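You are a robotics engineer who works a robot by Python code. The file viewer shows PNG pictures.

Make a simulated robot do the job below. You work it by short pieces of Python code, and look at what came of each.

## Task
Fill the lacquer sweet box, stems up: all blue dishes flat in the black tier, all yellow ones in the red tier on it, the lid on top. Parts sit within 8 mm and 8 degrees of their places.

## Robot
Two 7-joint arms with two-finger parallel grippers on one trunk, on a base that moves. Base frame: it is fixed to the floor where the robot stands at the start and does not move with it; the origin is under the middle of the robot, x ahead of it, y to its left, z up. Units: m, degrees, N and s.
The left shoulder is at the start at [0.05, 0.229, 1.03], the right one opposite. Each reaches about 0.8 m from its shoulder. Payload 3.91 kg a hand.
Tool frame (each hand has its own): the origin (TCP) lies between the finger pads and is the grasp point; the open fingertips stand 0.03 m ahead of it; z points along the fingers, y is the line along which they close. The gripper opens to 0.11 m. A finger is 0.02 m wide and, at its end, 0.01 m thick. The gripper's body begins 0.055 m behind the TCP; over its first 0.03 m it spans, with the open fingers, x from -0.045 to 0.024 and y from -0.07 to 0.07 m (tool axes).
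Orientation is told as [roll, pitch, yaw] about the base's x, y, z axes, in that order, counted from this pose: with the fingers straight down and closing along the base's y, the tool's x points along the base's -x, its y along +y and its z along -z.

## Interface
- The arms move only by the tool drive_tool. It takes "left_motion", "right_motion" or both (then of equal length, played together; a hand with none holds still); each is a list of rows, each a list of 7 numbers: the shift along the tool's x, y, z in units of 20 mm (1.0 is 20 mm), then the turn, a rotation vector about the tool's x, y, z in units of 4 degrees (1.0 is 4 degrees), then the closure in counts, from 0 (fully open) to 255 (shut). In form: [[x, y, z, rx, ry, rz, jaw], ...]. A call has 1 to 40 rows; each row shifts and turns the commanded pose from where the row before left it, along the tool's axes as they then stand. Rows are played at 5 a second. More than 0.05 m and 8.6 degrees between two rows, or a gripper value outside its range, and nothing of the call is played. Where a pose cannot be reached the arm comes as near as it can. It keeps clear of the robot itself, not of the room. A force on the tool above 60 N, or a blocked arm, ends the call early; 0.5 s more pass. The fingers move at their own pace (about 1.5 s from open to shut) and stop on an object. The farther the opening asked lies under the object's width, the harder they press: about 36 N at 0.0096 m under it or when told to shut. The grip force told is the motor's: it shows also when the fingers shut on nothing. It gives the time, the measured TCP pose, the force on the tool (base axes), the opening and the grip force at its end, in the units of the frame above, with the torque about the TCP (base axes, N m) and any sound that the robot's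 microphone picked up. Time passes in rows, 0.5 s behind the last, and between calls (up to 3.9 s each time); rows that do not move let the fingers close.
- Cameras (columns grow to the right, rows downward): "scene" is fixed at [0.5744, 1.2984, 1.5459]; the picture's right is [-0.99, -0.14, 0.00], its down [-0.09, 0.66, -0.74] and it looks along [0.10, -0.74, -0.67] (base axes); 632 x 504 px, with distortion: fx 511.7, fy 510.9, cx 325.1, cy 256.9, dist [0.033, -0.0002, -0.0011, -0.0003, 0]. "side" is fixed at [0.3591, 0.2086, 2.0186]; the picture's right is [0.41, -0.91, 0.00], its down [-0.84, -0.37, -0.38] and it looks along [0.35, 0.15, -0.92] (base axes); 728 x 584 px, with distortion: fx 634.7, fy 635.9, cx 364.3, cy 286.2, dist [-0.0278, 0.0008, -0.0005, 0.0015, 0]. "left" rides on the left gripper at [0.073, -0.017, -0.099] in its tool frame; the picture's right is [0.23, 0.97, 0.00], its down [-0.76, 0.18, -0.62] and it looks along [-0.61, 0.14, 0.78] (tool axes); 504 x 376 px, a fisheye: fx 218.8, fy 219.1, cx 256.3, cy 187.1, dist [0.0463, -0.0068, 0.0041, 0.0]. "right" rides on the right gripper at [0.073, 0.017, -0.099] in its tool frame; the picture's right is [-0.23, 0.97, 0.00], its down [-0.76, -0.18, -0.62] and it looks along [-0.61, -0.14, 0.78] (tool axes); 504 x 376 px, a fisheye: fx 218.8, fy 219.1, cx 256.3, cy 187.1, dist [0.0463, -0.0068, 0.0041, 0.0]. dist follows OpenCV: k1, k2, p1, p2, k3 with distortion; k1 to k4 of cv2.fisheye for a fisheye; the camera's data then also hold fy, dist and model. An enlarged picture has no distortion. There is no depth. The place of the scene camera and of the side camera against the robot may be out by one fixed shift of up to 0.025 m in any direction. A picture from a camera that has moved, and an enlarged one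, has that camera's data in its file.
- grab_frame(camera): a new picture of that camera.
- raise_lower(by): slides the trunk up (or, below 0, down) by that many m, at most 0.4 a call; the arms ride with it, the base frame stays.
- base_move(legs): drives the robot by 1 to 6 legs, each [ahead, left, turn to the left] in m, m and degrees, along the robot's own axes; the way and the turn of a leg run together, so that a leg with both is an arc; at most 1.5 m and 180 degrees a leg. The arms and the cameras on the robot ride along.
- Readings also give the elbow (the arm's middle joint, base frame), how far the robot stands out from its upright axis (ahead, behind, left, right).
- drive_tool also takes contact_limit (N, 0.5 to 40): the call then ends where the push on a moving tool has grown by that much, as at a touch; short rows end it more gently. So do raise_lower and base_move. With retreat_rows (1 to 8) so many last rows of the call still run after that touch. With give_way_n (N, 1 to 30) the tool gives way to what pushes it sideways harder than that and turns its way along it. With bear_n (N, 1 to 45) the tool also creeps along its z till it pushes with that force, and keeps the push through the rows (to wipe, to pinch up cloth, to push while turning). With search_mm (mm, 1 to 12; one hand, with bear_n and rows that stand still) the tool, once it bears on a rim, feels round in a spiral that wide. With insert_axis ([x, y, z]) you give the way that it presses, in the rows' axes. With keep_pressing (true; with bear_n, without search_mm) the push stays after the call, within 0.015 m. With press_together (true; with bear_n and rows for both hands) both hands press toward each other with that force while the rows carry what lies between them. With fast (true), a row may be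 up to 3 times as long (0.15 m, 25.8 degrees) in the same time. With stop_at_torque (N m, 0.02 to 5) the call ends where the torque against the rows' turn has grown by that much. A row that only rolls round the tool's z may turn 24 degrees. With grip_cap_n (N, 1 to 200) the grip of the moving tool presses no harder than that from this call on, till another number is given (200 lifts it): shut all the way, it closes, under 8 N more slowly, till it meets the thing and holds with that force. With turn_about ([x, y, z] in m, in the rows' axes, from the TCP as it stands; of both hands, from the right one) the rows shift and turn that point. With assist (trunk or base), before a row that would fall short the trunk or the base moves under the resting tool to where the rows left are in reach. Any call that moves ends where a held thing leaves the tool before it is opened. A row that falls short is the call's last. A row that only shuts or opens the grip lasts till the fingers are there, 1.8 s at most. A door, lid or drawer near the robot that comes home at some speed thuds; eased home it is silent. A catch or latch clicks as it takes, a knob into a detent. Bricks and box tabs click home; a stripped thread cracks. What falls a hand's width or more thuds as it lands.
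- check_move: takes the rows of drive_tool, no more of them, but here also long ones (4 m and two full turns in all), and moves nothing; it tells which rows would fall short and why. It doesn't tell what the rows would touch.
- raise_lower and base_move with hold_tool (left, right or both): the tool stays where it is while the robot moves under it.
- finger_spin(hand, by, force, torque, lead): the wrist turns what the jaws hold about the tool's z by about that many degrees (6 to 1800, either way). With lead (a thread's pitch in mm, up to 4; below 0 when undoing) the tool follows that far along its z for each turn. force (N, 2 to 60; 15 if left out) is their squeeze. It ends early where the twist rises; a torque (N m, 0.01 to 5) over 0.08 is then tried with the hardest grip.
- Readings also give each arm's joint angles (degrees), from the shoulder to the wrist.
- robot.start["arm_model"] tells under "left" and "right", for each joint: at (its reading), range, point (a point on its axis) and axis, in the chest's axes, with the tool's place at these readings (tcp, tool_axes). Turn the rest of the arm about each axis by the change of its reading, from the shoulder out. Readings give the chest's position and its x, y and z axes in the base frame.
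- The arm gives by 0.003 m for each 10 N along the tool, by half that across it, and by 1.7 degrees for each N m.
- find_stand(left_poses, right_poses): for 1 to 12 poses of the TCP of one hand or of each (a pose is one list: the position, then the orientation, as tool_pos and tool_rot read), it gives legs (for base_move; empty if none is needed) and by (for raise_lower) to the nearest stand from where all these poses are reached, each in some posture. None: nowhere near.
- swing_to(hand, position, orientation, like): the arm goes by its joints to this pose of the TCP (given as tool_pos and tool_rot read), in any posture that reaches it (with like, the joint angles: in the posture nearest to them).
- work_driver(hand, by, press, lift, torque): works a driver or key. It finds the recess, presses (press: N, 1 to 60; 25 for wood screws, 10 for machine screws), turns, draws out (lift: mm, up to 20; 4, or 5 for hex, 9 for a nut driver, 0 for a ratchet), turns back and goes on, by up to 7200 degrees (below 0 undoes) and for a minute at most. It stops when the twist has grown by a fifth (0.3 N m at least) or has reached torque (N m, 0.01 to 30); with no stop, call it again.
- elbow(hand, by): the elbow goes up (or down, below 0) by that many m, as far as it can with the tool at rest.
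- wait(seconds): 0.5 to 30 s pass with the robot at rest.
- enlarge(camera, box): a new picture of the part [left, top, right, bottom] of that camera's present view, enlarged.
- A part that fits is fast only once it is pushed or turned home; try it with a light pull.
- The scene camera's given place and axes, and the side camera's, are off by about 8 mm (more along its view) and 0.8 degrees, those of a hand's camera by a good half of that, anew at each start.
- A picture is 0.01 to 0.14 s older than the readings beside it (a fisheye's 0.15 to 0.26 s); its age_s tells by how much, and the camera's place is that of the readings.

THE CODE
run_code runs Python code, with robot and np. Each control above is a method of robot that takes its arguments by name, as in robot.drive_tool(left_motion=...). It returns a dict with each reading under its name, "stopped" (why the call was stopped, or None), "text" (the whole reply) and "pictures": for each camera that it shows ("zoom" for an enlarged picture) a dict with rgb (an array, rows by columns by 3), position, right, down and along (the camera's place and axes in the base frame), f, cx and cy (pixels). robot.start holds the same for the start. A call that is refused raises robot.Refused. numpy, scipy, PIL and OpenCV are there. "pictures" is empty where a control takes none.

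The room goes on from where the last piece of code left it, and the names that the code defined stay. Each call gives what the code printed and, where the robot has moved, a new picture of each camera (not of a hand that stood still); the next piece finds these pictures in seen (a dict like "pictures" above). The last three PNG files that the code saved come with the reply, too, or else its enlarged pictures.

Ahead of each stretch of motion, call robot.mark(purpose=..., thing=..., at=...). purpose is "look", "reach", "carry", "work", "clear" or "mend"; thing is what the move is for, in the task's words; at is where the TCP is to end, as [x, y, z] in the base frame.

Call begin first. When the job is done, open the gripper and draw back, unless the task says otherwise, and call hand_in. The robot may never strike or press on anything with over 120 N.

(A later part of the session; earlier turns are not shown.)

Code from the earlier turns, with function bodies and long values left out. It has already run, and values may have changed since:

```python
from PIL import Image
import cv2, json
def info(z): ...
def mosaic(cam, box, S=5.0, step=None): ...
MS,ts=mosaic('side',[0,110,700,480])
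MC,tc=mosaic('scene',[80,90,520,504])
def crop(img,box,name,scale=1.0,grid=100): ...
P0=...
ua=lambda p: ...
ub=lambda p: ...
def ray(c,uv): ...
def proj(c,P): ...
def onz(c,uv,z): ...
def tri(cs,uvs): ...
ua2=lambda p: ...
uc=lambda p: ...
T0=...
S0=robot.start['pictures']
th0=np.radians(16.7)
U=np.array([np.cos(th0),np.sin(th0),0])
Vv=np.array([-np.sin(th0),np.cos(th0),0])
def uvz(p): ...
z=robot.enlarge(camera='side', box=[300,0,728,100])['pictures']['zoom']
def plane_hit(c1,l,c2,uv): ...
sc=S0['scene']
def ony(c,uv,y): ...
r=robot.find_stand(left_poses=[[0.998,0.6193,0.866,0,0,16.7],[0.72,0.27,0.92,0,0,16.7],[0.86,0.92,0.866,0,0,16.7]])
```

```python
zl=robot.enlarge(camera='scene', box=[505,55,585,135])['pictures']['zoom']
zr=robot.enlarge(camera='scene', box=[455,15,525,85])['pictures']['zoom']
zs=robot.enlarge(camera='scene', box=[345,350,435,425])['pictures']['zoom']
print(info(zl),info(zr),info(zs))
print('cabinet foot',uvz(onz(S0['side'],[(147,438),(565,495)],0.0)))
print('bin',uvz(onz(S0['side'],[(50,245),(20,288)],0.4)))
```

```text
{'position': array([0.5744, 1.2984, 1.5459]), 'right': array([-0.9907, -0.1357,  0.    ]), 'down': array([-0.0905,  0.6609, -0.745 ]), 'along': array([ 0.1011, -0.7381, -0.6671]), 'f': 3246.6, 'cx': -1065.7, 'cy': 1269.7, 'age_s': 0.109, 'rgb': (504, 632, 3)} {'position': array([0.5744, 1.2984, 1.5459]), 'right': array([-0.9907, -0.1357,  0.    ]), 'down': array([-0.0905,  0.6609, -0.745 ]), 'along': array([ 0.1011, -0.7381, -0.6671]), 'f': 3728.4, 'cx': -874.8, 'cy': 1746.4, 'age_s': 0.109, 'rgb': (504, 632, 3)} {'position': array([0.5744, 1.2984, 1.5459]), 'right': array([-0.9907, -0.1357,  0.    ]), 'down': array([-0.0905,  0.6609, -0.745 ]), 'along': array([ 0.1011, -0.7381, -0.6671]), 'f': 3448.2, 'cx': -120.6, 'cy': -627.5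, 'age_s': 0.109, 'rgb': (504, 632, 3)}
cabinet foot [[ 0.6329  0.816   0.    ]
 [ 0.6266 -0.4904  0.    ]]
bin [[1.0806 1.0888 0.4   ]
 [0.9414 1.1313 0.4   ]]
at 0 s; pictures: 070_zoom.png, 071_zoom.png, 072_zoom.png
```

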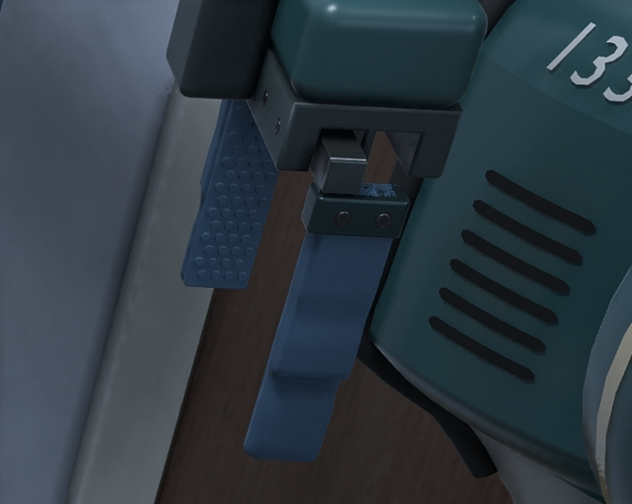

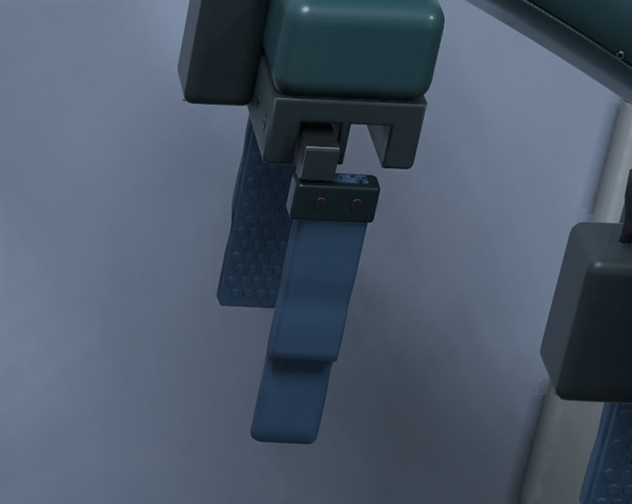

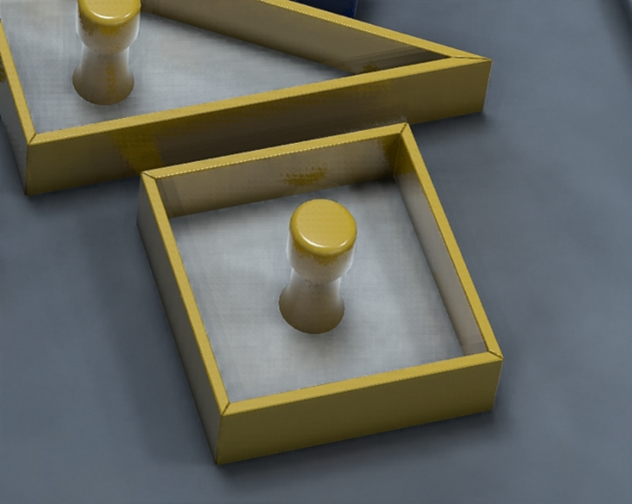

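```python
from scipy.optimize import least_squares
from scipy.spatial.transform import Rotation as Rot
from scipy.ndimage import map_coordinates, gaussian_filter
R0=np.diag([-1.,1,-1])
def rpy2R(rpy): return Rot.from_euler('xyz',rpy,degrees=True).as_matrix()@R0
def R2rpy(R): return Rot.from_matrix(R@R0.T).as_euler('xyz',degrees=True)
def toolT(r,h='left'):
    T=np.eye(4); T[:3,:3]=rpy2R(r[h+'_tool_rot']); T[:3,3]=r[h+'_tool_pos']; return T
def ap(T,P): return np.atleast_2d(P)@T[:3,:3].T+T[:3,3]
def fixcam(c,d):
    c=dict(c); R=Rot.from_rotvec(d[3:6]).as_matrix()
    A=np.c_[c['right'],c['down'],c['along']]; u,s,vt=np.linalg.svd(A); A=R@(u@vt)
    c['position']=np.array(c['position'])+d[:3]; c['right'],c['down'],c['along']=A.T
    return c
obs=[];X0=[];grp=[];names=[]
for k,(a,sa,b,sb) in P0.items():
    for i,(p,q) in enumerate(zip(a,b)): obs.append((ua(p),ub(q))); grp.append(0); names.append((k,i))
    obs.append((ua(sa),ub(sb))); grp.append(1); names.append((k,'s'))
for k,g in [('red_o',2),('red_i',2),('blk_o',2),('blk_i',2),('lid',3),('knob',4)]:
    for i,(p,q) in enumerate(zip(*T0[k])): obs.append((ua2(p),uc(q))); grp.append(g); names.append((k,i))
grp=np.array(grp); oS=np.array([o[0] for o in obs]); oC=np.array([o[1] for o in obs])
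X0=np.array([tri([MS,MC],o)[0] for o in obs]); N=len(X0)
TL0=toolT(robot.start,'left'); TR0=toolT(robot.start,'right')
ctrl=[(zl,(281,460),ap(TL0,[0,.064,.03])),(zl,(215,288),ap(TL0,[0,-.055,.03])),(zr,(283,442),ap(TR0,[0,.064,.03])),(zr,(247,305),ap(TR0,[0,-.055,.03]))]
for c,uv,P in ctrl: print('ctrl resid px',proj(c,P)-uv)
def res(x):
    dS,dC,zz,sh=x[:6],x[6:12],x[12:17],x[17:20]; X=np.c_[x[20:].reshape(-1,2),zz[grp]]
    r=[((proj(fixcam(MS,dS),X)-oS)/1.2).ravel(),((proj(fixcam(MC,dC),X)-oC)/1.2).ravel()]
    for c,uv,P in ctrl: r.append(((proj(fixcam(c,dC),P)-uv)/4).ravel())
    r+= [(dS[:3]-sh)/0.006,(dC[:3]-sh)/0.006,dS[3:]/0.01,dC[3:]/0.01,sh/0.012]
    return np.concatenate(r)
x0=np.r_[np.zeros(12),[X0[grp==g,2].mean() for g in range(5)],np.zeros(3),X0[:,:2].ravel()]
s=least_squares(res,x0,loss='soft_l1',x_scale=1e-3)
x=s.x; print('dS',x[:6],'dC',x[6:12],'z',x[12:17],'shift',x[17:20],'rms',np.sqrt(np.mean(s.fun[:4*N]**2))*1.2, s.fun[4*N:4*N+8]*4)
XB={n:np.r_[p,x[12+g]] for n,p,g in zip(names,x[20:].reshape(-1,2),grp)}
CAL={'side':x[:6].copy(),'scene':x[6:12].copy()}
cov=np.linalg.inv(s.jac.T@s.jac); print('sd',np.sqrt(np.diag(cov))[:22])
for k in list(P0)+['red_o','red_i','blk_o','blk_i']:
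    V=np.array([XB[(k,i)] for i in range(4) if (k,i) in XB])
    print(k,np.linalg.norm(np.roll(V,-1,0)-V,axis=1), XB.get((k,'s'),V.mean(0)))
```

```text
ctrl resid px [[14.7208 37.3998]]
ctrl resid px [[17.1168 33.586 ]]
ctrl resid px [[20.2331 31.2899]]
ctrl resid px [[23.1422 29.5399]]
dS [-0.0128  0.0026 -0.0163 -0.0031 -0.0021  0.0078] dC [-0.0024  0.0027 -0.0155 -0.0046  0.001  -0.0046] z [0.8245 0.8401 0.8544 0.8089 0.8354] shift [-0.0061  0.0023 -0.0147] rms 0.82995761728202 [-0.8002  0.088   0.4119 -0.0081 -0.741  -0.5526  1.5613  0.8599]
sd [0.0031 0.0102 0.0059 0.0016 0.0017 0.0042 0.0059 0.0081 0.0041 0.0011 0.0011 0.0041 0.0056 0.0055 0.0054 0.0058 0.0056 0.0068 0.0085 0.0062 0.0041 0.0087]
BL1 [0.1643 0.233  0.1643] [0.8475 0.6056 0.8401]
BL2 [0.1649 0.2334 0.1641] [0.7189 0.5432 0.8401]
BM [0.1153 0.163  0.1152] [0.5476 0.6845 0.8401]
BQ [0.0813 0.0829 0.0816 0.0819] [0.7817 0.6945 0.8401]
BP [0.0813 0.1161 0.0814 0.1162] [0.7729 0.7861 0.8401]
BS1 [0.0803 0.1125 0.0802] [0.849  0.9219 0.8401]
BS2 [0.0803 0.1127 0.08  ] [0.7501 0.9163 0.8401]
YT1 [0.1214 0.1441 0.0779] [0.9047 0.8166 0.8401]
YT2 [0.1202 0.1433 0.0781] [0.8063 0.871  0.8401]
YT3 [0.12   0.143  0.0772] [0.6632 0.8244 0.8401]
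YT4 [0.1193 0.1431 0.0775] [0.5854 0.7564 0.8401]
YQ1 [0.1268 0.0736 0.0787 0.0869] [0.9151 0.7311 0.8401]
YQ2 [0.1275 0.0742 0.0799 0.0866] [0.9852 0.6218 0.8401]
YQ3 [0.1265 0.0734 0.0789 0.0871] [0.6744 0.6541 0.8401]
YQ4 [0.1276 0.0733 0.0798 0.0878] [0.5832 0.5572 0.8401]
YS [0.0677 0.0674 0.0682 0.0678] [0.5295 0.816  0.8401]
red_o [0.2506 0.251  0.2517 0.2505] [1.0026 0.2954 0.8544]
red_i [0.2396 0.2394 0.24   0.2392] [1.0028 0.2951 0.8544]
blk_o [0.2505 0.2509 0.2507 0.251 ] [0.7101 0.2734 0.8544]
blk_i [0.2389 0.2399 0.2393 0.2397] [0.7103 0.2736 0.8544]
at 0 s; pictures: none, as the robot has not moved
```

```python
AM=robot.start['arm_model']
def fk(q,h='left',full=False):
    m=AM[h]; T=np.eye(4); pts=[]
    for i in range(7):
        a=np.array(m['axis'][i]); a=a/np.linalg.norm(a); p=np.array(m['point'][i])
        pts.append(ap(T,p)[0])
        R=Rot.from_rotvec(a*np.radians(q[i]-m['at'][i])).as_matrix(); M=np.eye(4); M[:3,:3]=R; M[:3,3]=p-R@p
        T=T@M
    E=np.eye(4); E[:3,:3]=np.array(m['tool_axes']).T; E[:3,3]=m['tcp']
    return (T@E,np.array(pts)) if full else T@E
print(fk([0,0,0,0,0,0,0],full=True)); print(fk([0,90,0,0,0,0,0],full=True)[1]); print(fk([0,0,0,90,0,0,0],full=True)[1])
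def rowsT(Ta,Tb,jaw):
    D=np.linalg.inv(Ta)@Tb
    return list(D[:3,3]/0.02)+list(np.degrees(Rot.from_matrix(D[:3,:3]).as_rotvec())/4)+[jaw]
def mkT(p,yaw=0,tilt=0,tdir=0):
    """fingers down, turned by yaw; fingertips lean by tilt toward heading tdir"""
    T=np.eye(4); ax=np.array([np.sin(np.radians(tdir)),-np.cos(np.radians(tdir)),0])
    T[:3,:3]=Rot.from_rotvec(ax*np.radians(tilt)).as_matrix()@rpy2R([0,0,yaw]); T[:3,3]=p; return T
print(mkT([0,0,0],0,20,0)[:3,2])
r=robot.check_move(left_motion=[rowsT(TL0,mkT([0.1,0.80,0.76],45),0)]); print(r)
r=robot.check_move(left_motion=[rowsT(TL0,mkT([0.1,0.90,0.76],45),0)]); print(r)
```

```text
(array([[-1.    ,  0.    ,  0.    ,  0.0499],
       [ 0.    ,  1.    , -0.0001,  0.2289],
       [-0.    , -0.0001, -1.    , -0.8   ],
       [ 0.    ,  0.    ,  0.    ,  1.    ]]), array([[ 0.05  ,  0.1646,  0.    ],
       [ 0.05  ,  0.229 ,  0.    ],
       [ 0.05  ,  0.2291, -0.093 ],
       [ 0.07  ,  0.229 , -0.31  ],
       [ 0.0499,  0.229 , -0.4059],
       [ 0.0499,  0.229 , -0.61  ],
       [ 0.0499,  0.229 , -0.665 ]]))
[[ 0.05    0.1646  0.    ]
 [ 0.05    0.229   0.    ]
 [ 0.05    0.322   0.0001]
 [ 0.0699  0.539   0.    ]
 [ 0.0499  0.6349 -0.    ]
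 [ 0.0499  0.839  -0.    ]
 [ 0.0499  0.894  -0.    ]]
[[ 0.05    0.1646  0.    ]
 [ 0.05    0.229   0.    ]
 [ 0.05    0.2291 -0.093 ]
 [ 0.07    0.229  -0.31  ]
 [ 0.1659  0.229  -0.33  ]
 [ 0.37    0.229  -0.33  ]
 [ 0.425   0.229  -0.33  ]]
[ 0.342   0.     -0.9397]
{'stopped': None, 'text': 'left hand would fall short: row 1 (row 1: joint 7 at its end (1 is at the shoulder); short by 0.218 m and 16.0 degrees; another posture of the arm reaches the last pose; with assist the robot looks for a place from which the rows are in reach)', 'left hand would fall short': 'row 1 (row 1: joint 7 at its end (1 is at the shoulder); short by 0.218 m and 16.0 degrees; another posture of the arm reaches the last pose; with assist the robot looks for a place from which the rows are in reach)', 'pictures': {}}
{'stopped': None, 'text': 'left hand would fall short: row 1 (row 1: joint 7 at its end (1 is at the shoulder); short by 0.349 m and 22.0 degrees; no clear posture reaches the last pose from here; it does with the base 0.141 m ahead and 0.141 to the left; with assist the robot looks for a place from which the rows are in reach)', 'left hand would fall short': 'row 1 (row 1: joint 7 at its end (1 is at the shoulder); short by 0.349 m and 22.0 degrees; no clear posture reaches the last pose from here; it does with the base 0.141 m ahead and 0.141 to the left; with assist the robot looks for a place from which the rows are in reach)', 'pictures': {}}
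at 0 s; pictures: scene, side
```

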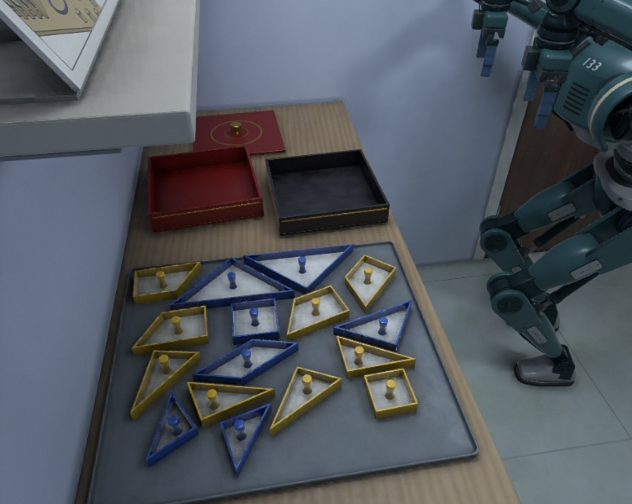

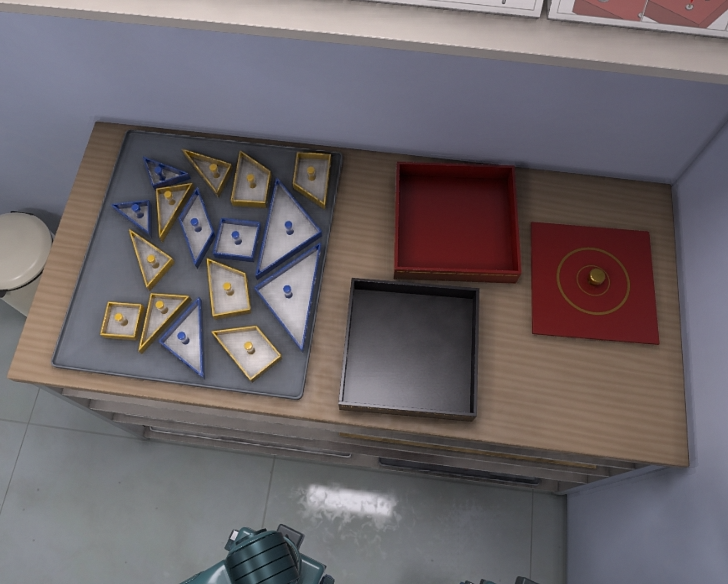

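```python
def inset(poly,t):
    poly=np.asarray(poly); e=np.roll(poly,-1,0)-poly; e=e/np.linalg.norm(e,axis=1,keepdims=True)
    n=np.c_[-e[:,1],e[:,0]]; n0=np.roll(n,1,0)
    return poly+t*(n+n0)/(1+(n*n0).sum(1))[:,None]
def area_c(p):
    q=np.roll(p,-1,0); c=p[:,0]*q[:,1]-q[:,0]*p[:,1]; A=c.sum()/2
    return A,((p+q)*c[:,None]).sum(0)/(6*A)
def Tz(x,y,z,yaw):
    T=np.eye(4); T[:3,:3]=Rot.from_euler('z',yaw,degrees=True).as_matrix(); T[:3,3]=[x,y,z]; return T
def yawT(T): return np.degrees(np.arctan2(T[1,0],T[0,0]))
def fit2d(A,B):
    a,b=A.mean(0),B.mean(0); H=(A-a).T@(B-b); th=np.arctan2(H[0,1]-H[1,0],H[0,0]+H[1,1])
    R=np.array([[np.cos(th),-np.sin(th)],[np.sin(th),np.cos(th)]]); t=b-R@a
    return t,np.degrees(th),np.abs(A@R.T+t-B).max()
TYPE={k:(k[:2] if k[:2] in('BL','BS','YT','YQ') else k) for k in P0}
loc={}
for k in P0:
    V=np.array([XB[(k,i)][:2] for i in range(4) if (k,i) in XB]); A,c=area_c(V)
    e=V[1]-V[0]; th=np.arctan2(e[1],e[0]); R=np.array([[np.cos(th),-np.sin(th)],[np.sin(th),np.cos(th)]])
    st=XB[(k,'s')][:2]
    loc[k]=(V-st)@R
    print(k,'area',round(A*1e4,1),'centroid-stem',(c-st)@R*1000, (loc[k]*1000).round(1).tolist())
```

```text
BL1 area 135.0 centroid-stem [6.8844 6.4586] [[-47.6, -48.3], [116.7, -48.3], [-48.5, 116.0]]
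BL2 area 135.2 centroid-stem [7.6988 6.472 ] [[-46.9, -48.2], [118.0, -48.2], [-48.0, 115.8]]
BM area 66.4 centroid-stem [4.9575 4.9842] [[-33.4, -33.4], [81.8, -33.4], [-33.5, 81.8]]
BQ area 67.1 centroid-stem [-0.0661  0.2344] [[-40.9, -41.0], [40.4, -41.0], [40.8, 41.9], [-40.8, 40.9]]
BP area 66.6 centroid-stem [ 0.0477 -0.3246] [[-81.9, -41.2], [-0.5, -41.2], [82.0, 40.4], [0.6, 40.7]]
BS1 area 32.2 centroid-stem [3.6382 3.5748] [[-23.6, -23.1], [56.7, -23.1], [-22.2, 57.0]]
BS2 area 32.1 centroid-stem [4.117  2.8707] [[-23.0, -23.8], [57.3, -23.8], [-22.0, 56.2]]
YT1 area 47.3 centroid-stem [12.7996 -1.6254] [[-27.7, -27.6], [93.7, -27.6], [-27.6, 50.3]]
YT2 area 46.9 centroid-stem [12.8685 -1.5889] [[-27.2, -27.6], [93.0, -27.6], [-27.1, 50.5]]
YT3 area 46.3 centroid-stem [12.8144 -1.4655] [[-27.1, -27.2], [92.9, -27.2], [-27.4, 50.0]]
YT4 area 46.2 centroid-stem [13.0574 -1.0958] [[-26.4, -26.9], [93.0, -26.9], [-27.4, 50.5]]
YQ1 area 75.2 centroid-stem [-1.0384 -2.856 ] [[-75.3, -36.6], [51.5, -36.6], [50.8, 37.0], [-27.9, 36.3]]
YQ2 area 76.2 centroid-stem [-0.2395 -3.1614] [[-74.6, -37.1], [52.9, -37.1], [51.7, 37.0], [-28.2, 36.0]]
YQ3 area 75.3 centroid-stem [-0.7247 -2.798 ] [[-74.8, -36.6], [51.7, -36.6], [51.3, 36.7], [-27.6, 36.6]]
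YQ4 area 76.1 centroid-stem [-0.4423 -2.8242] [[-75.4, -36.7], [52.2, -36.7], [52.5, 36.6], [-27.3, 36.7]]
YS area 46.0 centroid-stem [-0.1718 -0.1756] [[-34.0, -34.0], [33.7, -34.0], [34.0, 33.4], [-34.2, 33.8]]
at 0 s; pictures: none, as the robot has not moved
```

```python
SHAPE={}
for ty in sorted(set(TYPE.values())):
    SHAPE[ty]=dict(poly=np.mean([loc[k] for k in P0 if TYPE[k]==ty],0),t=0.003,h=0.018,stem=True)
sq=np.array([[-1,-1],[1,-1],[1,1],[-1,1.]])
SHAPE['tier']=dict(poly=sq*0.1255,t=0.0055,h=0.048,stem=False)
OBJ={}
for k in P0:
    V=np.array([XB[(k,i)][:2] for i in range(4) if (k,i) in XB]); t,a,e=fit2d(SHAPE[TYPE[k]]['poly'],V)
    OBJ[k]=Tz(t[0],t[1],XB[(k,0)][2],a)
for k,n in(('blk','blk_o'),('red','red_o')):
    V=np.array([XB[(n,i)][:2] for i in (2,3,0,1)]); t,a,e=fit2d(SHAPE['tier']['poly'],V); OBJ[k]=Tz(t[0],t[1],XB[(n,0)][2],a); TYPE[k]='tier'; print(k,t,a,e)
def prep(v,sig=1.0):
    if 'lab' not in v:
        g=(v['rgb'].astype(np.float32)/255)
        lab=cv2.cvtColor(g,cv2.COLOR_RGB2Lab); lab[...,1:]*=0.7
        v['lab']=cv2.GaussianBlur(lab,(0,0),sig)
    return v['lab']
def samp(lab,uv):
    sh=uv.shape[:-1]; u=uv.reshape(-1,2).astype(np.float32)
    out=np.stack([map_coordinates(lab[...,c],[u[:,1],u[:,0]],order=1,mode='nearest') for c in range(3)],-1)
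    return out.reshape(sh+(3,))
def edge_pts(sh,kind,i,s):
    p=sh['poly'] if kind[0]=='o' else inset(sh['poly'],sh['t'])
    z=0 if kind[1]=='t' else -sh['h']
    a,b=p[i],p[(i+1)%len(p)]; s=np.atleast_1d(s)
    return np.c_[a+np.outer(s,b-a),np.full(len(s),z)]
def boxes_tool(w):
    B=[]
    for sg in(-1,1):
        y=sorted([sg*(w/2-0.001),sg*(w/2+0.012)]); B.append(([-.012,y[0],-.06],[.012,y[1],.032]))
        y=sorted([sg*(w/2-0.001),sg*(w/2+0.020)]); B.append(([-.014,y[0],-.06],[.014,y[1],.006]))
    B.append(([-.048,-.072,-.125],[.026,.072,-.053])); B.append(([-.055,-.06,-.30],[.055,.06,-.125]))
    return B
def hit_box(o,P,lo,hi):
    d=P-o; d=np.where(np.abs(d)<1e-9,1e-9,d); t1=(np.array(lo)-o)/d; t2=(np.array(hi)-o)/d
    tn=np.minimum(t1,t2).max(1); tf=np.maximum(t1,t2).min(1); return (tn<tf)&(tn<1)&(tf>0)
def occluded(C,P,objs,selfname,tools=()):
    occ=np.zeros(len(P),bool)
    for k,T in objs.items():
        sh=SHAPE[TYPE[k]]; Ti=np.linalg.inv(T); o=ap(Ti,C)[0]; Q=ap(Ti,P); d=o-Q
        if sh['stem']:
            for zz in np.linspace(-0.012,0.017,7):
                t=(zz-Q[:,2])/d[:,2]; q=Q+d*t[:,None]; occ|=(t>0)&(np.hypot(q[:,0],q[:,1])<0.0105)
        if k==selfname: continue
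        for p in (sh['poly'],inset(sh['poly'],sh['t'])):
            for i in range(len(p)):
                a,b=p[i],p[(i+1)%len(p)]; e=b-a; L=np.linalg.norm(e); e=e/L; n=np.array([e[1],-e[0]])
                den=d[:,:2]@n; den=np.where(np.abs(den)<1e-9,1e-9,den); t=((a-Q[:,:2])@n)/den
                q=Q+d*t[:,None]; sL=(q[:,:2]-a)@e
                occ|=(t>0)&(t<1)&(sL>-0.002)&(sL<L+0.002)&(q[:,2]<0.0015)&(q[:,2]>-sh['h']-0.001)
        if sh['stem']:   # dish floor
            t=(-sh['h']-Q[:,2])/d[:,2]; q=Q+d*t[:,None]; ins=np.ones(len(Q),bool); p=sh['poly']
            for i in range(len(p)):
                e=p[(i+1)%len(p)]-p[i]; ins&=((q[:,:2]-p[i])@np.array([-e[1],e[0]]))>0
            occ|=ins&(t>0)
    for T,w in tools:
        Ti=np.linalg.inv(T); o=ap(Ti,C)[0]; Q=ap(Ti,P)
        for lo,hi in boxes_tool(w):
            if (o>lo).all() and (o<hi).all(): continue
            occ|=hit_box(o,Q,lo,hi)
    return occ
def detect(v,c,name,objs,rng=0.001,step=0.006,tools=(),kinds=('ot','it','ob'),minmag=0.5):
    """edge points of one object in view v (camera c): list of (kind,i,s,uv,normal,mag,mm per px)"""
    lab=prep(v); H,W=lab.shape[:2]; T=objs[name]; sh=SHAPE[TYPE[name]]; p=sh['poly']; out=[]
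    o=ap(np.linalg.inv(T),c['position'])[0]
    for i in range(len(p)):
        e=p[(i+1)%len(p)]-p[i]; L=np.linalg.norm(e); n=np.array([e[1],-e[0]])/L
        facing=(o[:2]-p[i])@n/max(o[2],1e-3)
        for kind in kinds:
            if kind=='ob' and facing<0.15: continue
            if kind=='ot' and -0.03<facing<0.09: continue
            if kind=='it' and -0.09<facing<0.03: continue
            m=0.007/L; s=np.linspace(m,1-m,max(3,int(L/step)))
            P=ap(T,edge_pts(sh,kind,i,s)); ok=~occluded(c['position'],P,objs,name,tools)
            ok&=((P-c['position'])@c['along'])>0.02
            uv=proj(c,P); uv2=proj(c,ap(T,edge_pts(sh,kind,i,s+0.001/L))); tg=uv2-uv; pxl=np.linalg.norm(tg,axis=1); tg/=pxl[:,None]; nn=np.c_[-tg[:,1],tg[:,0]]
            uv3=proj(c,P+T[:3,:3]@np.r_[n,0]*0.001); pxn=np.abs(((uv3-uv)*nn).sum(1))
            ok&=(uv[:,0]>8)&(uv[:,0]<W-8)&(uv[:,1]>8)&(uv[:,1]<H-8)
            for j in np.where(ok)[0]:
                R=max(1.5,rng*1000*pxn[j]); ds=np.arange(-np.ceil(R)-1,np.ceil(R)+1.01,0.5); al=np.linspace(-2,2,7)*pxl[j]
                G=uv[j]+ds[:,None,None]*nn[j]+al[None,:,None]*tg[j]
                pr=samp(lab,G).mean(1); g=np.linalg.norm(pr[2:]-pr[:-2],axis=1); dd=ds[1:-1]
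                k=np.argmax(g)
                if k==0 or k==len(g)-1 or g[k]<minmag: continue
                off=dd[k]+0.5*0.5*(g[k-1]-g[k+1])/(g[k-1]-2*g[k]+g[k+1])
                out.append((kind,i,s[j],uv[j]+off*nn[j],nn[j],g[k],pxn[j],facing))
    return out
def pack(det):
    d={}
    for kind,i,s,uv,nn,g,px,fa in det: d.setdefault((kind,i),[]).append((s,*uv,*nn,g,px,fa))
    return {k:np.array(v) for k,v in d.items()}
def eres(c,T,sh,pk):
    if not pk: return np.zeros(0)
    P=np.vstack([edge_pts(sh,k[0],k[1],a[:,0]) for k,a in pk.items()]); A=np.vstack(list(pk.values()))
    return ((proj(c,ap(T,P))-A[:,1:3])*A[:,3:5]).sum(1)
def ewt(pk):
    if not pk: return np.zeros(0)
    return np.concatenate([np.clip(a[:,5]/3,0.3,1)*(0.3 if k[0]=='ob' else 1) for k,a in pk.items()])
def draw(v,c,objs,name=None,box=None,scale=1,dets=(),kinds=('ot','it')):
    img=v['rgb']; box=box or [0,0,img.shape[1],img.shape[0]]
    a=cv2.resize(np.ascontiguousarray(img[box[1]:box[3],box[0]:box[2]]),None,fx=scale,fy=scale,interpolation=cv2.INTER_CUBIC if scale>=1 else cv2.INTER_AREA)
    f=lambda uv:(((uv-box[:2]+0.5)*scale-0.5)*16).astype(np.int32)
    for k,T in objs.items():
        sh=SHAPE[TYPE[k]]
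        for kind in kinds:
            for i in range(len(sh['poly'])):
                P=ap(T,edge_pts(sh,kind,i,np.linspace(0,1,9)))
                if (((P-c['position'])@c['along'])<0.02).any(): continue
                cv2.polylines(a,[f(proj(c,P))],False,(0,255,0) if kind=='ot' else (0,255,255),1,cv2.LINE_AA,4)
        if sh['stem']:
            an=np.linspace(0,2*np.pi,25); P=ap(T,np.c_[0.008*np.cos(an),0.008*np.sin(an),an*0+0.0155])
            if (((P-c['position'])@c['along'])>0.02).all(): cv2.polylines(a,[f(proj(c,P))],False,(255,0,255),1,cv2.LINE_AA,4)
    for d in dets: cv2.circle(a,tuple(int(q) for q in f(d[3])),24,(255,0,0),-1,cv2.LINE_AA,4)
    if name: Image.fromarray(a).save(name)
    return a
from scipy.sparse import lil_matrix
import time
def fit_start(rng):
    cams={'side':MS,'scene':MC}; keys=list(OBJ); tys=list(SHAPE)
    PK={(cn,k):pack(detect(v,fixcam(v,CAL[cn]),k,OBJ,rng)) for cn,v in cams.items() for k in keys}
    W={k:ewt(p) for k,p in PK.items()}
    nv=[len(SHAPE[t]['poly']) for t in tys]
    def unpack(x):
        cal={'side':x[:6],'scene':x[6:12]}; zd,zt,td,tt,hd,ht=x[12:18]; o=21; S={}
        for t,n in zip(tys,nv):
            S[t]=dict(poly=SHAPE[t]['poly']+x[o:o+2*n].reshape(-1,2),t=tt if t=='tier' else td,h=ht if t=='tier' else hd,stem=t!='tier'); o+=2*n
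        O={}
        for k in keys: O[k]=Tz(x[o],x[o+1],zt if TYPE[k]=='tier' else zd,np.degrees(x[o+2])); o+=3
        return cal,S,O
    def res(x):
        cal,S,O=unpack(x); r=[]; cc={cn:fixcam(v,cal[cn]) for cn,v in cams.items()}
        for (cn,k),pk in PK.items(): r.append(eres(cc[cn],O[k],S[TYPE[k]],pk)*W[(cn,k)]/0.5)
        for c,uv,P in ctrl: r.append(((proj(fixcam(c,cal['scene']),P)-uv)/4).ravel())
        sh=x[18:21]; r+=[(x[:3]-sh)/0.006,(x[6:9]-sh)/0.006,x[3:6]/0.01,x[9:12]/0.01,sh/0.012,x[21:21+2*sum(nv)]/0.002]
        return np.concatenate(r)
    x0=np.r_[CAL['side'],CAL['scene'],OBJ['BL1'][2,3],OBJ['blk'][2,3],SHAPE['BL']['t'],SHAPE['tier']['t'],SHAPE['BL']['h'],SHAPE['tier']['h'],(CAL['side'][:3]+CAL['scene'][:3])/2,np.zeros(2*sum(nv)),np.ravel([[OBJ[k][0,3],OBJ[k][1,3],np.radians(yawT(OBJ[k]))] for k in keys])]
    s=least_squares(res,x0,loss='soft_l1',x_scale=1e-3,max_nfev=8)
    cal,S,O=unpack(s.x); CAL.update(cal); SHAPE.update(S); OBJ.update(O)
    print('n',len(s.fun),'median',np.median(np.abs(s.fun))*0.5,s.x[:21])
t0=time.time(); fit_start(0.001); print(time.time()-t0)
for t,sh in SHAPE.items():
    p=sh['poly']; e=np.roll(p,-1,0)-p; a=np.degrees(np.arctan2(e[:,1],e[:,0]))
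    print(t,np.linalg.norm(e,axis=1)*1000,(180-(a-np.roll(a,1))%360).round(2))
```

```text
blk [0.7101 0.2734] 19.337495346792686 0.00027150813497012205
red [1.0026 0.2954] 22.237485584276783 0.0003976887798414763
n 5185 median 0.4858771056814981 [-0.0127  0.0025 -0.0165 -0.0034 -0.0022  0.0078 -0.0024  0.0023 -0.0158 -0.0045  0.001  -0.0048  0.825   0.8544  0.0024  0.0058  0.0182  0.048  -0.0076
  0.0026 -0.0159]
14.252634525299072
BL [165.5891 233.9146 165.3185] [89.96 44.97 45.06]
BM [115.6212 163.2999 115.5622] [89.88 45.05 45.07]
BP [ 81.6315 116.212   81.6492 116.299 ] [ 45.07 134.98  45.12 134.83]
BQ [81.5392 82.9705 81.7722 82.0862] [89.95 90.21 89.18 90.67]
BS [ 80.7773 113.1261  80.6178] [89.   45.44 45.56]
YQ [127.467   74.3893  79.6429  88.0131] [ 57.33  89.75  90.03 122.88]
YS [68.064  67.8375 68.5069 68.2421] [90.09 90.29 90.05 89.57]
YT [120.5705 143.7278  78.3194] [89.96 33.02 57.02]
tier [251.2365 251.1237 251.1968 251.0678] [89.98 90.02 89.97 90.04]
at 0 s; pictures: none, as the robot has not moved
```

```python
fit_start(0.0008)
for cn,v in(('side',MS),('scene',MC)):
    c=fixcam(v,CAL[cn]); st={}
    for k in OBJ:
        pk=pack(detect(v,c,k,OBJ,0.0008))
        for kk,a in pk.items():
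            sh=SHAPE[TYPE[k]]; r=eres(c,OBJ[k],sh,{kk:a})
            p=sh['poly']; e=p[(kk[1]+1)%len(p)]-p[kk[1]]; n=np.array([e[1],-e[0],0])/np.linalg.norm(e)
            P=ap(OBJ[k],edge_pts(sh,kk[0],kk[1],a[:,0])); sg=np.sign(((proj(c,P+OBJ[k][:3,:3]@n*0.001)-proj(c,P))*a[:,3:5]).sum(1))
            st.setdefault((k[0],kk[0],bool(a[0,7]>0)),[]).extend(-r*sg/a[:,6])
    for kk in sorted(st): print(cn,kk,len(st[kk]),np.median(st[kk]).round(2),np.std(st[kk]).round(2))
c=fixcam(MS,CAL['side'])
dets=sum([detect(MS,c,k,OBJ,0.0008) for k in ('BQ','BP','YQ3','BS1','YT2')],[])
draw(MS,c,{}, 'a.png',[850,350,1350,850],2.4,dets)
c=fixcam(MC,CAL['scene'])
dets=sum([detect(MC,c,k,OBJ,0.0008) for k in ('BQ','BP','YQ3','BS1','YT2')],[])
draw(MC,c,{}, 'b.png',[550,950,1200,1500],2.0,dets);
```

```text
n 5185 median 0.18109814842881108 [-0.0125  0.0028 -0.0165 -0.0034 -0.0021  0.0078 -0.0024  0.0018 -0.0157 -0.0042  0.0009 -0.0047  0.825   0.8544  0.0028  0.0058  0.0182  0.048  -0.0076
  0.0024 -0.0161]
side ('B', 'it', False) 214 -0.03 0.13
side ('B', 'it', True) 241 0.01 0.18
side ('B', 'ob', True) 61 0.73 0.55
side ('B', 'ot', False) 215 0.08 0.12
side ('B', 'ot', True) 204 0.03 0.19
side ('Y', 'it', False) 273 -0.02 0.09
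side ('Y', 'it', True) 214 -0.01 0.1
side ('Y', 'ob', True) 37 0.2 0.21
side ('Y', 'ot', False) 273 0.0 0.1
side ('Y', 'ot', True) 214 -0.01 0.09
side ('b', 'it', False) 82 0.07 0.17
side ('b', 'it', True) 41 0.49 0.05
side ('b', 'ob', True) 41 -0.99 0.46
side ('b', 'ot', False) 123 0.1 0.19
side ('b', 'ot', True) 41 -0.44 0.02
side ('r', 'it', False) 82 -0.03 0.16
side ('r', 'it', True) 82 -0.01 0.15
side ('r', 'ob', True) 35 0.81 0.09
side ('r', 'ot', False) 82 -0.02 0.16
side ('r', 'ot', True) 41 0.05 0.07
scene ('B', 'it', False) 209 -0.03 0.16
scene ('B', 'it', True) 221 0.06 0.12
scene ('B', 'ob', True) 30 0.8 0.23
scene ('B', 'ot', False) 236 0.12 0.15
scene ('B', 'ot', True) 208 0.02 0.12
scene ('Y', 'it', False) 258 -0.01 0.12
scene ('Y', 'it', True) 250 0.01 0.11
scene ('Y', 'ob', True) 44 0.87 0.76
scene ('Y', 'ot', False) 258 0.03 0.13
scene ('Y', 'ot', True) 237 0.02 0.08
scene ('b', 'it', False) 82 0.25 0.07
scene ('b', 'it', True) 80 -0.5 0.43
scene ('b', 'ot', False) 82 0.28 0.36
scene ('b', 'ot', True) 80 0.03 0.11
scene ('r', 'it', False) 120 -0.25 0.32
scene ('r', 'it', True) 39 -0.13 0.22
scene ('r', 'ot', False) 112 -0.13 0.27
scene ('r', 'ot', True) 41 0.88 0.06
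at 0 s; pictures: a.png, b.png
```

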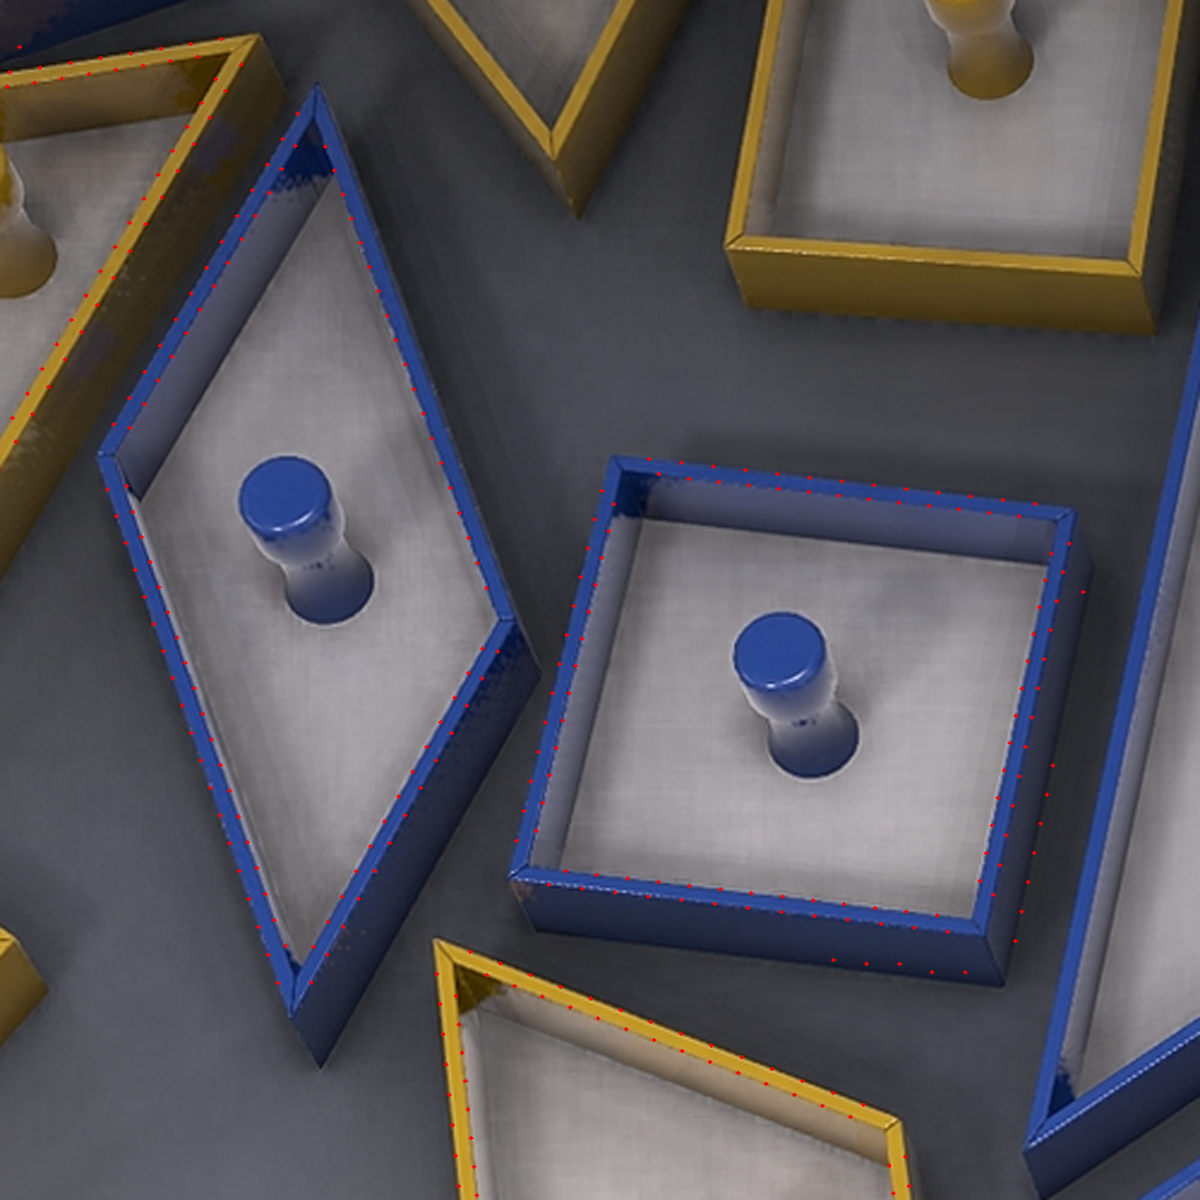

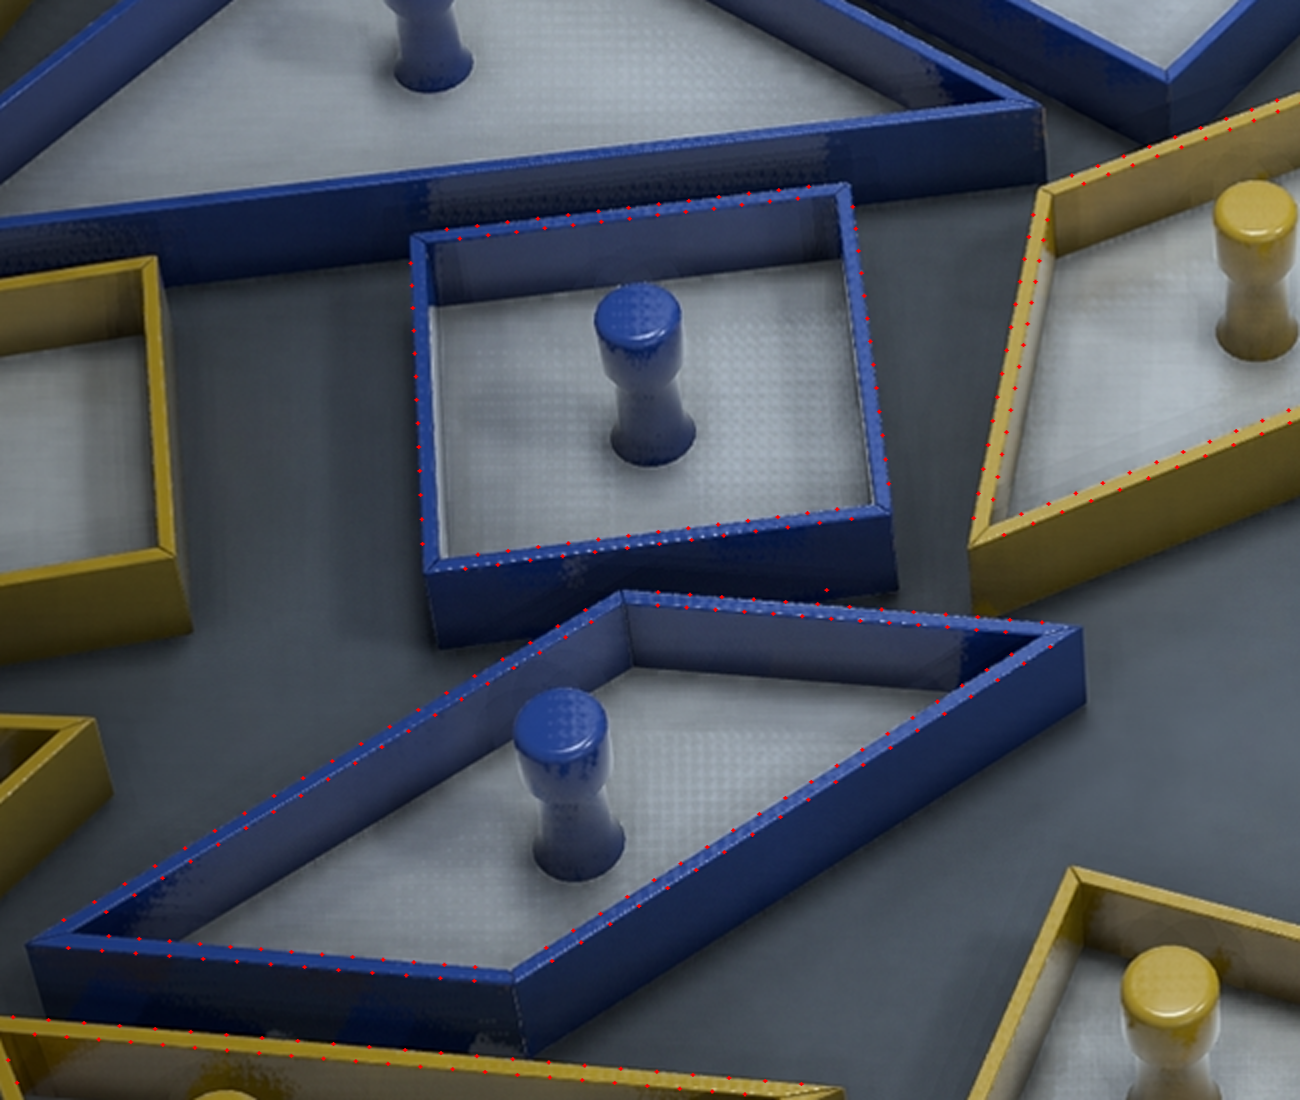

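```python
def solve(par,blocks,free,iters=6,verbose=False,cauchy=2.5):
    """par: dict name->array ; blocks: list of (keys,fn,robust). Gauss-Newton with IRLS."""
    idx={};o=0
    for k in free: idx[k]=np.arange(o,o+len(par[k])); o+=len(par[k])
    blocks=[b for b in blocks if any(k in idx for k in b[0])]
    for it in range(iters):
        H=np.eye(o)*1e-3; g=np.zeros(o); allr=[]
        for keys,fn,rob in blocks:
            args=[par[k] for k in keys]; r=fn(*args)
            if len(r)==0: continue
            cols=[];ii=[]
            for j,k in enumerate(keys):
                if k not in idx: continue
                for m in range(len(par[k])):
                    a=list(args); a[j]=args[j].copy(); a[j][m]+=1e-6; cols.append((fn(*a)-r)/1e-6); ii.append(idx[k][m])
            J=np.array(cols).T; w=1/(1+(r/cauchy)**2) if rob else np.ones(len(r))
            if rob: allr.append(r)
            H[np.ix_(ii,ii)]+=J.T@(J*w[:,None]); g[ii]+=J.T@(w*r)
        d=-np.linalg.solve(H,g)
        for k in free: par[k]=par[k]+d[idx[k]]
        if np.abs(d).max()<3e-6: break
    C=np.linalg.inv(H)
    return dict(med=np.median(np.abs(np.concatenate(allr))) if allr else 0,n=sum(map(len,allr)),sd={k:np.sqrt(np.diag(C))[idx[k]] for k in free},it=it,C=C,idx=idx)
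def prior(key,mu,sd): 
    mu=np.array(mu,float); sd=np.array(sd,float)
    return ([key],lambda a:(a-mu)/sd,False)
def T3(p,z): 
    c,s=np.cos(p[2]),np.sin(p[2]); return np.array([[c,-s,0,p[0]],[s,c,0,p[1]],[0,0,1,z],[0,0,0,1.]])
def p3(T): return np.array([T[0,3],T[1,3],np.radians(yawT(T))])
def fit_start(rng):
    cams={'side':MS,'scene':MC}; par={'side':CAL['side'],'scene':CAL['scene'],'shift':np.zeros(3)}; B=[]
    par['dish']=np.array([OBJ['BL1'][2,3],SHAPE['BL']['t'],SHAPE['BL']['h']]); par['tierp']=np.array([OBJ['blk'][2,3],SHAPE['tier']['t'],SHAPE['tier']['h']])
    for t in SHAPE: par['sh'+t]=SHAPE[t]['poly'].ravel(); B.append(prior('sh'+t,par['sh'+t],0.001))
    for k in OBJ: par[k]=p3(OBJ[k])
    for cn,v in cams.items():
        for k in OBJ:
            pk=pack(detect(v,fixcam(v,CAL[cn]),k,OBJ,rng)); w=ewt(pk)/0.35*(0.5 if TYPE[k]=='tier' else 1)
            B.append(([cn,k,'sh'+TYPE[k],'tierp' if TYPE[k]=='tier' else 'dish'],lambda cal,p,poly,g,v=v,pk=pk,w=w:eres(fixcam(v,cal),T3(p,g[0]),dict(poly=poly.reshape(-1,2),t=g[1],h=g[2]),pk)*w,True))
        B.append(([cn,'shift'],lambda a,s:np.r_[(a[:3]-s)/0.006,a[3:]/0.01],False))
    B.append(prior('shift',0,0.012)); B.append(prior('tierp',par['tierp'],[1,1,.003]))
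    for c,uv,P in ctrl: B.append((['scene'],lambda a,c=c,uv=uv,P=P:((proj(fixcam(c,a),P)-uv)/4).ravel(),False))
    o=solve(par,B,list(par))
    CAL['side'],CAL['scene']=par['side'],par['scene']
    for t in SHAPE:
        g=par['tierp' if t=='tier' else 'dish']; SHAPE[t].update(poly=par['sh'+t].reshape(-1,2),t=g[1],h=g[2])
    for k in OBJ: OBJ[k]=T3(par[k],par['tierp' if TYPE[k]=='tier' else 'dish'][0])
    print(o['n'],o['med'],o['it'],par['side'],par['scene'],par['dish'],par['tierp'])
for t in SHAPE: SHAPE[t]['h']=0.020 if t!='tier' else 0.046
t0=time.time(); fit_start(0.001); fit_start(0.0008); print(time.time()-t0)
def showshapes():
  for t,sh in SHAPE.items():
    p=sh['poly']; e=np.roll(p,-1,0)-p; a=np.degrees(np.arctan2(e[:,1],e[:,0])); L=np.linalg.norm(e,axis=1)
    print(t,(L*1000).round(2),(180-(a-np.roll(a,1))%360).round(2),'stem dist',(np.cross(p,e)/L*1000).round(1))
showshapes()
print(np.round(uvz(np.array([OBJ[k][:3,3] for k in OBJ])),3), list(OBJ))
```

```text
5687 0.29369222316237875 4 [-0.0115  0.0068 -0.0146 -0.0043 -0.0017  0.0073] [-0.0021  0.0032 -0.0136 -0.0035  0.0006 -0.0048] [0.8273 0.0028 0.0213] [0.8565 0.0058 0.0453]
5710 0.288363036806325 2 [-0.0116  0.0066 -0.0145 -0.0043 -0.0017  0.0073] [-0.0021  0.0032 -0.0136 -0.0035  0.0006 -0.0048] [0.8271 0.0028 0.0213] [0.8563 0.0058 0.0452]
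9.067335844039917
BL [165.98 234.81 166.26] [89.94 45.08 44.98] stem dist [49.  48.8 48.1]
BM [116.37 164.65 116.58] [89.95 45.07 44.97] stem dist [34.  34.4 33.9]
BP [ 82.11 117.06  82.2  117.05] [ 45.05 135.01  45.04 134.9 ] stem dist [41.8 29.3 41.1 28.8]
BQ [82.84 82.81 82.89 82.9 ] [90.04 89.99 90.07 89.89] stem dist [41.3 41.3 41.6 41.6]
BS [ 81.49 115.23  81.62] [89.89 45.1  45.01] stem dist [24.  24.2 23.4]
YQ [127.87  74.36  79.57  88.54] [ 57.03  89.91  90.03 123.03] stem dist [37.2 52.1 37.1 43.3]
YS [68.67 68.67 68.66 68.69] [90.04 89.94 90.07 89.94] stem dist [34.6 34.2 34.1 34.4]
YT [120.75 143.94  78.53] [89.91 33.06 57.02] stem dist [27.7 27.7 27.5]
tier [251.03 251.14 251.01 251.03] [89.99 90.01 89.96 90.04] stem dist [125.6 125.6 125.5 125.4]
[[ 0.986  0.338  0.827]
 [ 0.846  0.316  0.827]
 [ 0.722  0.501  0.827]
 [ 0.949  0.443  0.827]
 [ 0.967  0.533  0.827]
 [ 1.079  0.641  0.827]
 [ 0.983  0.664  0.827]
 [ 1.102  0.524  0.827]
 [ 1.024  0.604  0.827]
 [ 0.873  0.601  0.827]
 [ 0.779  0.558  0.827]
 [ 1.088  0.439  0.827]
 [ 1.123  0.315  0.827]
 [ 0.835  0.435  0.827]
 [ 0.72   0.368  0.827]
 [ 0.743  0.631  0.827]
 [ 0.76   0.06   0.856]
 [ 1.046 -0.003  0.856]] ['BL1', 'BL2', 'BM', 'BQ', 'BP', 'BS1', 'BS2', 'YT1', 'YT2', 'YT3', 'YT4', 'YQ1', 'YQ2', 'YQ3', 'YQ4', 'YS', 'blk', 'red']
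at 0 s; pictures: none, as the robot has not moved
```

```python
S_=0.240
def blue_layout(mirror):
    L={'BLa':[(2,2),(0,4),(0,0)],'BLb':[(2,2),(4,4),(0,4)],'BM':[(4,0),(4,2),(2,0)],'BSw':[(3,3),(4,2),(4,4)],'BQ':[(2,2),(3,1),(4,2),(3,3)],'BSc':[(2,2),(1,1),(3,1)],'BP':[(0,0),(2,0),(3,1),(1,1)]}
    out={}
    for k,v in L.items():
        v=(np.array(v,float)-2)*S_/4
        if mirror: v[:,0]*=-1
        if area_c(v)[0]<0: v=v[::-1]
        out[k]=v
    return out
def yellow_layout(mirror):
    a=np.radians(33.0); d=np.array([np.cos(a),np.sin(a)]); A=np.array([-S_/2,-S_/2]); Bc=np.array([S_/2,-S_/2])
    Lt=0.1250; F=A+d*Lt; G=A+[Lt/np.cos(a),0]; Hh=A+d*S_*np.cos(a); out={}; cs=[]
    for r in range(4):
        R=Rot.from_euler('z',90*r,degrees=True).as_matrix()[:2,:2]
        out['YT%d'%r]=np.array([A,G,F])@R.T; out['YQ%d'%r]=np.array([G,Bc,Hh,F])@R.T; cs.append(R@Hh)
    out['YS']=np.array(cs)
    for k,v in out.items():
        if mirror: v=v*[-1,1]
        if area_c(v)[0]<0: v=v[::-1]
        out[k]=v
    return out
def slot_poses(ty,v):
    vi=inset(v,0.001); out=[]
    for r in range(len(v)):
        t,a,e=fit2d(SHAPE[ty]['poly'],np.roll(vi,r,0))
        if e<0.002: out.append((t,a,e))
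    return out
for fn in(blue_layout,yellow_layout):
    for m in(0,1):
        print(fn.__name__,m,{k:[round(p[2]*1000,2) for p in slot_poses(k[:2],v)] for k,v in fn(m).items()})
ms=fixcam(MS,CAL['side']); mc=fixcam(MC,CAL['scene']); s0=fixcam(S0['side'],CAL['side'])
print('counter', uvz(onz(s0,[(96,122),(8,379),(688,466),(672,184)],0.802)))
print('cab',uvz(onz(s0,[(147,438),(565,495)],0.0)))
zz=robot.enlarge(camera='scene', box=[225,175,315,245])['pictures']['zoom']
zz=robot.enlarge(camera='side', box=[440,250,560,346])['pictures']['zoom']
zz=robot.enlarge(camera='left', box=[100,90,440,250])['pictures']['zoom']; print(info(zz))
```

```text
blue_layout 0 {'BLa': [np.float64(0.23)], 'BLb': [np.float64(0.23)], 'BM': [np.float64(0.14)], 'BSw': [np.float64(0.09)], 'BQ': [np.float64(0.06), np.float64(0.06), np.float64(0.06), np.float64(0.06)], 'BSc': [np.float64(0.09)], 'BP': []}
blue_layout 1 {'BLa': [np.float64(0.23)], 'BLb': [np.float64(0.23)], 'BM': [np.float64(0.14)], 'BSw': [np.float64(0.09)], 'BQ': [np.float64(0.06), np.float64(0.06), np.float64(0.06), np.float64(0.06)], 'BSc': [np.float64(0.09)], 'BP': [np.float64(0.1), np.float64(0.1)]}
yellow_layout 0 {'YT0': [np.float64(0.11)], 'YQ0': [np.float64(0.06)], 'YT1': [np.float64(0.11)], 'YQ1': [np.float64(0.06)], 'YT2': [np.float64(0.11)], 'YQ2': [np.float64(0.06)], 'YT3': [np.float64(0.11)], 'YQ3': [np.float64(0.06)], 'YS': [np.float64(0.1), np.float64(0.1), np.float64(0.1), np.float64(0.1)]}
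yellow_layout 1 {'YT0': [], 'YQ0': [], 'YT1': [], 'YQ1': [], 'YT2': [], 'YQ2': [], 'YT3': [], 'YQ3': [], 'YS': [np.float64(0.1), np.float64(0.1), np.float64(0.1), np.float64(0.1)]}
counter [[ 1.2095  0.8352  0.802 ]
 [ 0.6002  0.8292  0.802 ]
 [ 0.6112 -0.4747  0.802 ]
 [ 1.2208 -0.4754  0.802 ]]
cab [[ 0.6173  0.8118  0.    ]
 [ 0.6212 -0.4848  0.    ]]
{'position': array([0.2138, 0.2843, 1.1962]), 'right': array([-0.2269,  0.9739, -0.001 ]), 'down': array([0.7616, 0.1782, 0.6231]), 'along': array([ 0.6071,  0.1406, -0.7821]), 'f': 245.0, 'cx': 221.6, 'cy': 280.3, 'age_s': 0.183, 'rgb': (504, 504, 3)}
at 0 s; pictures: 076_zoom.png, 077_zoom.png, 078_zoom.png
```

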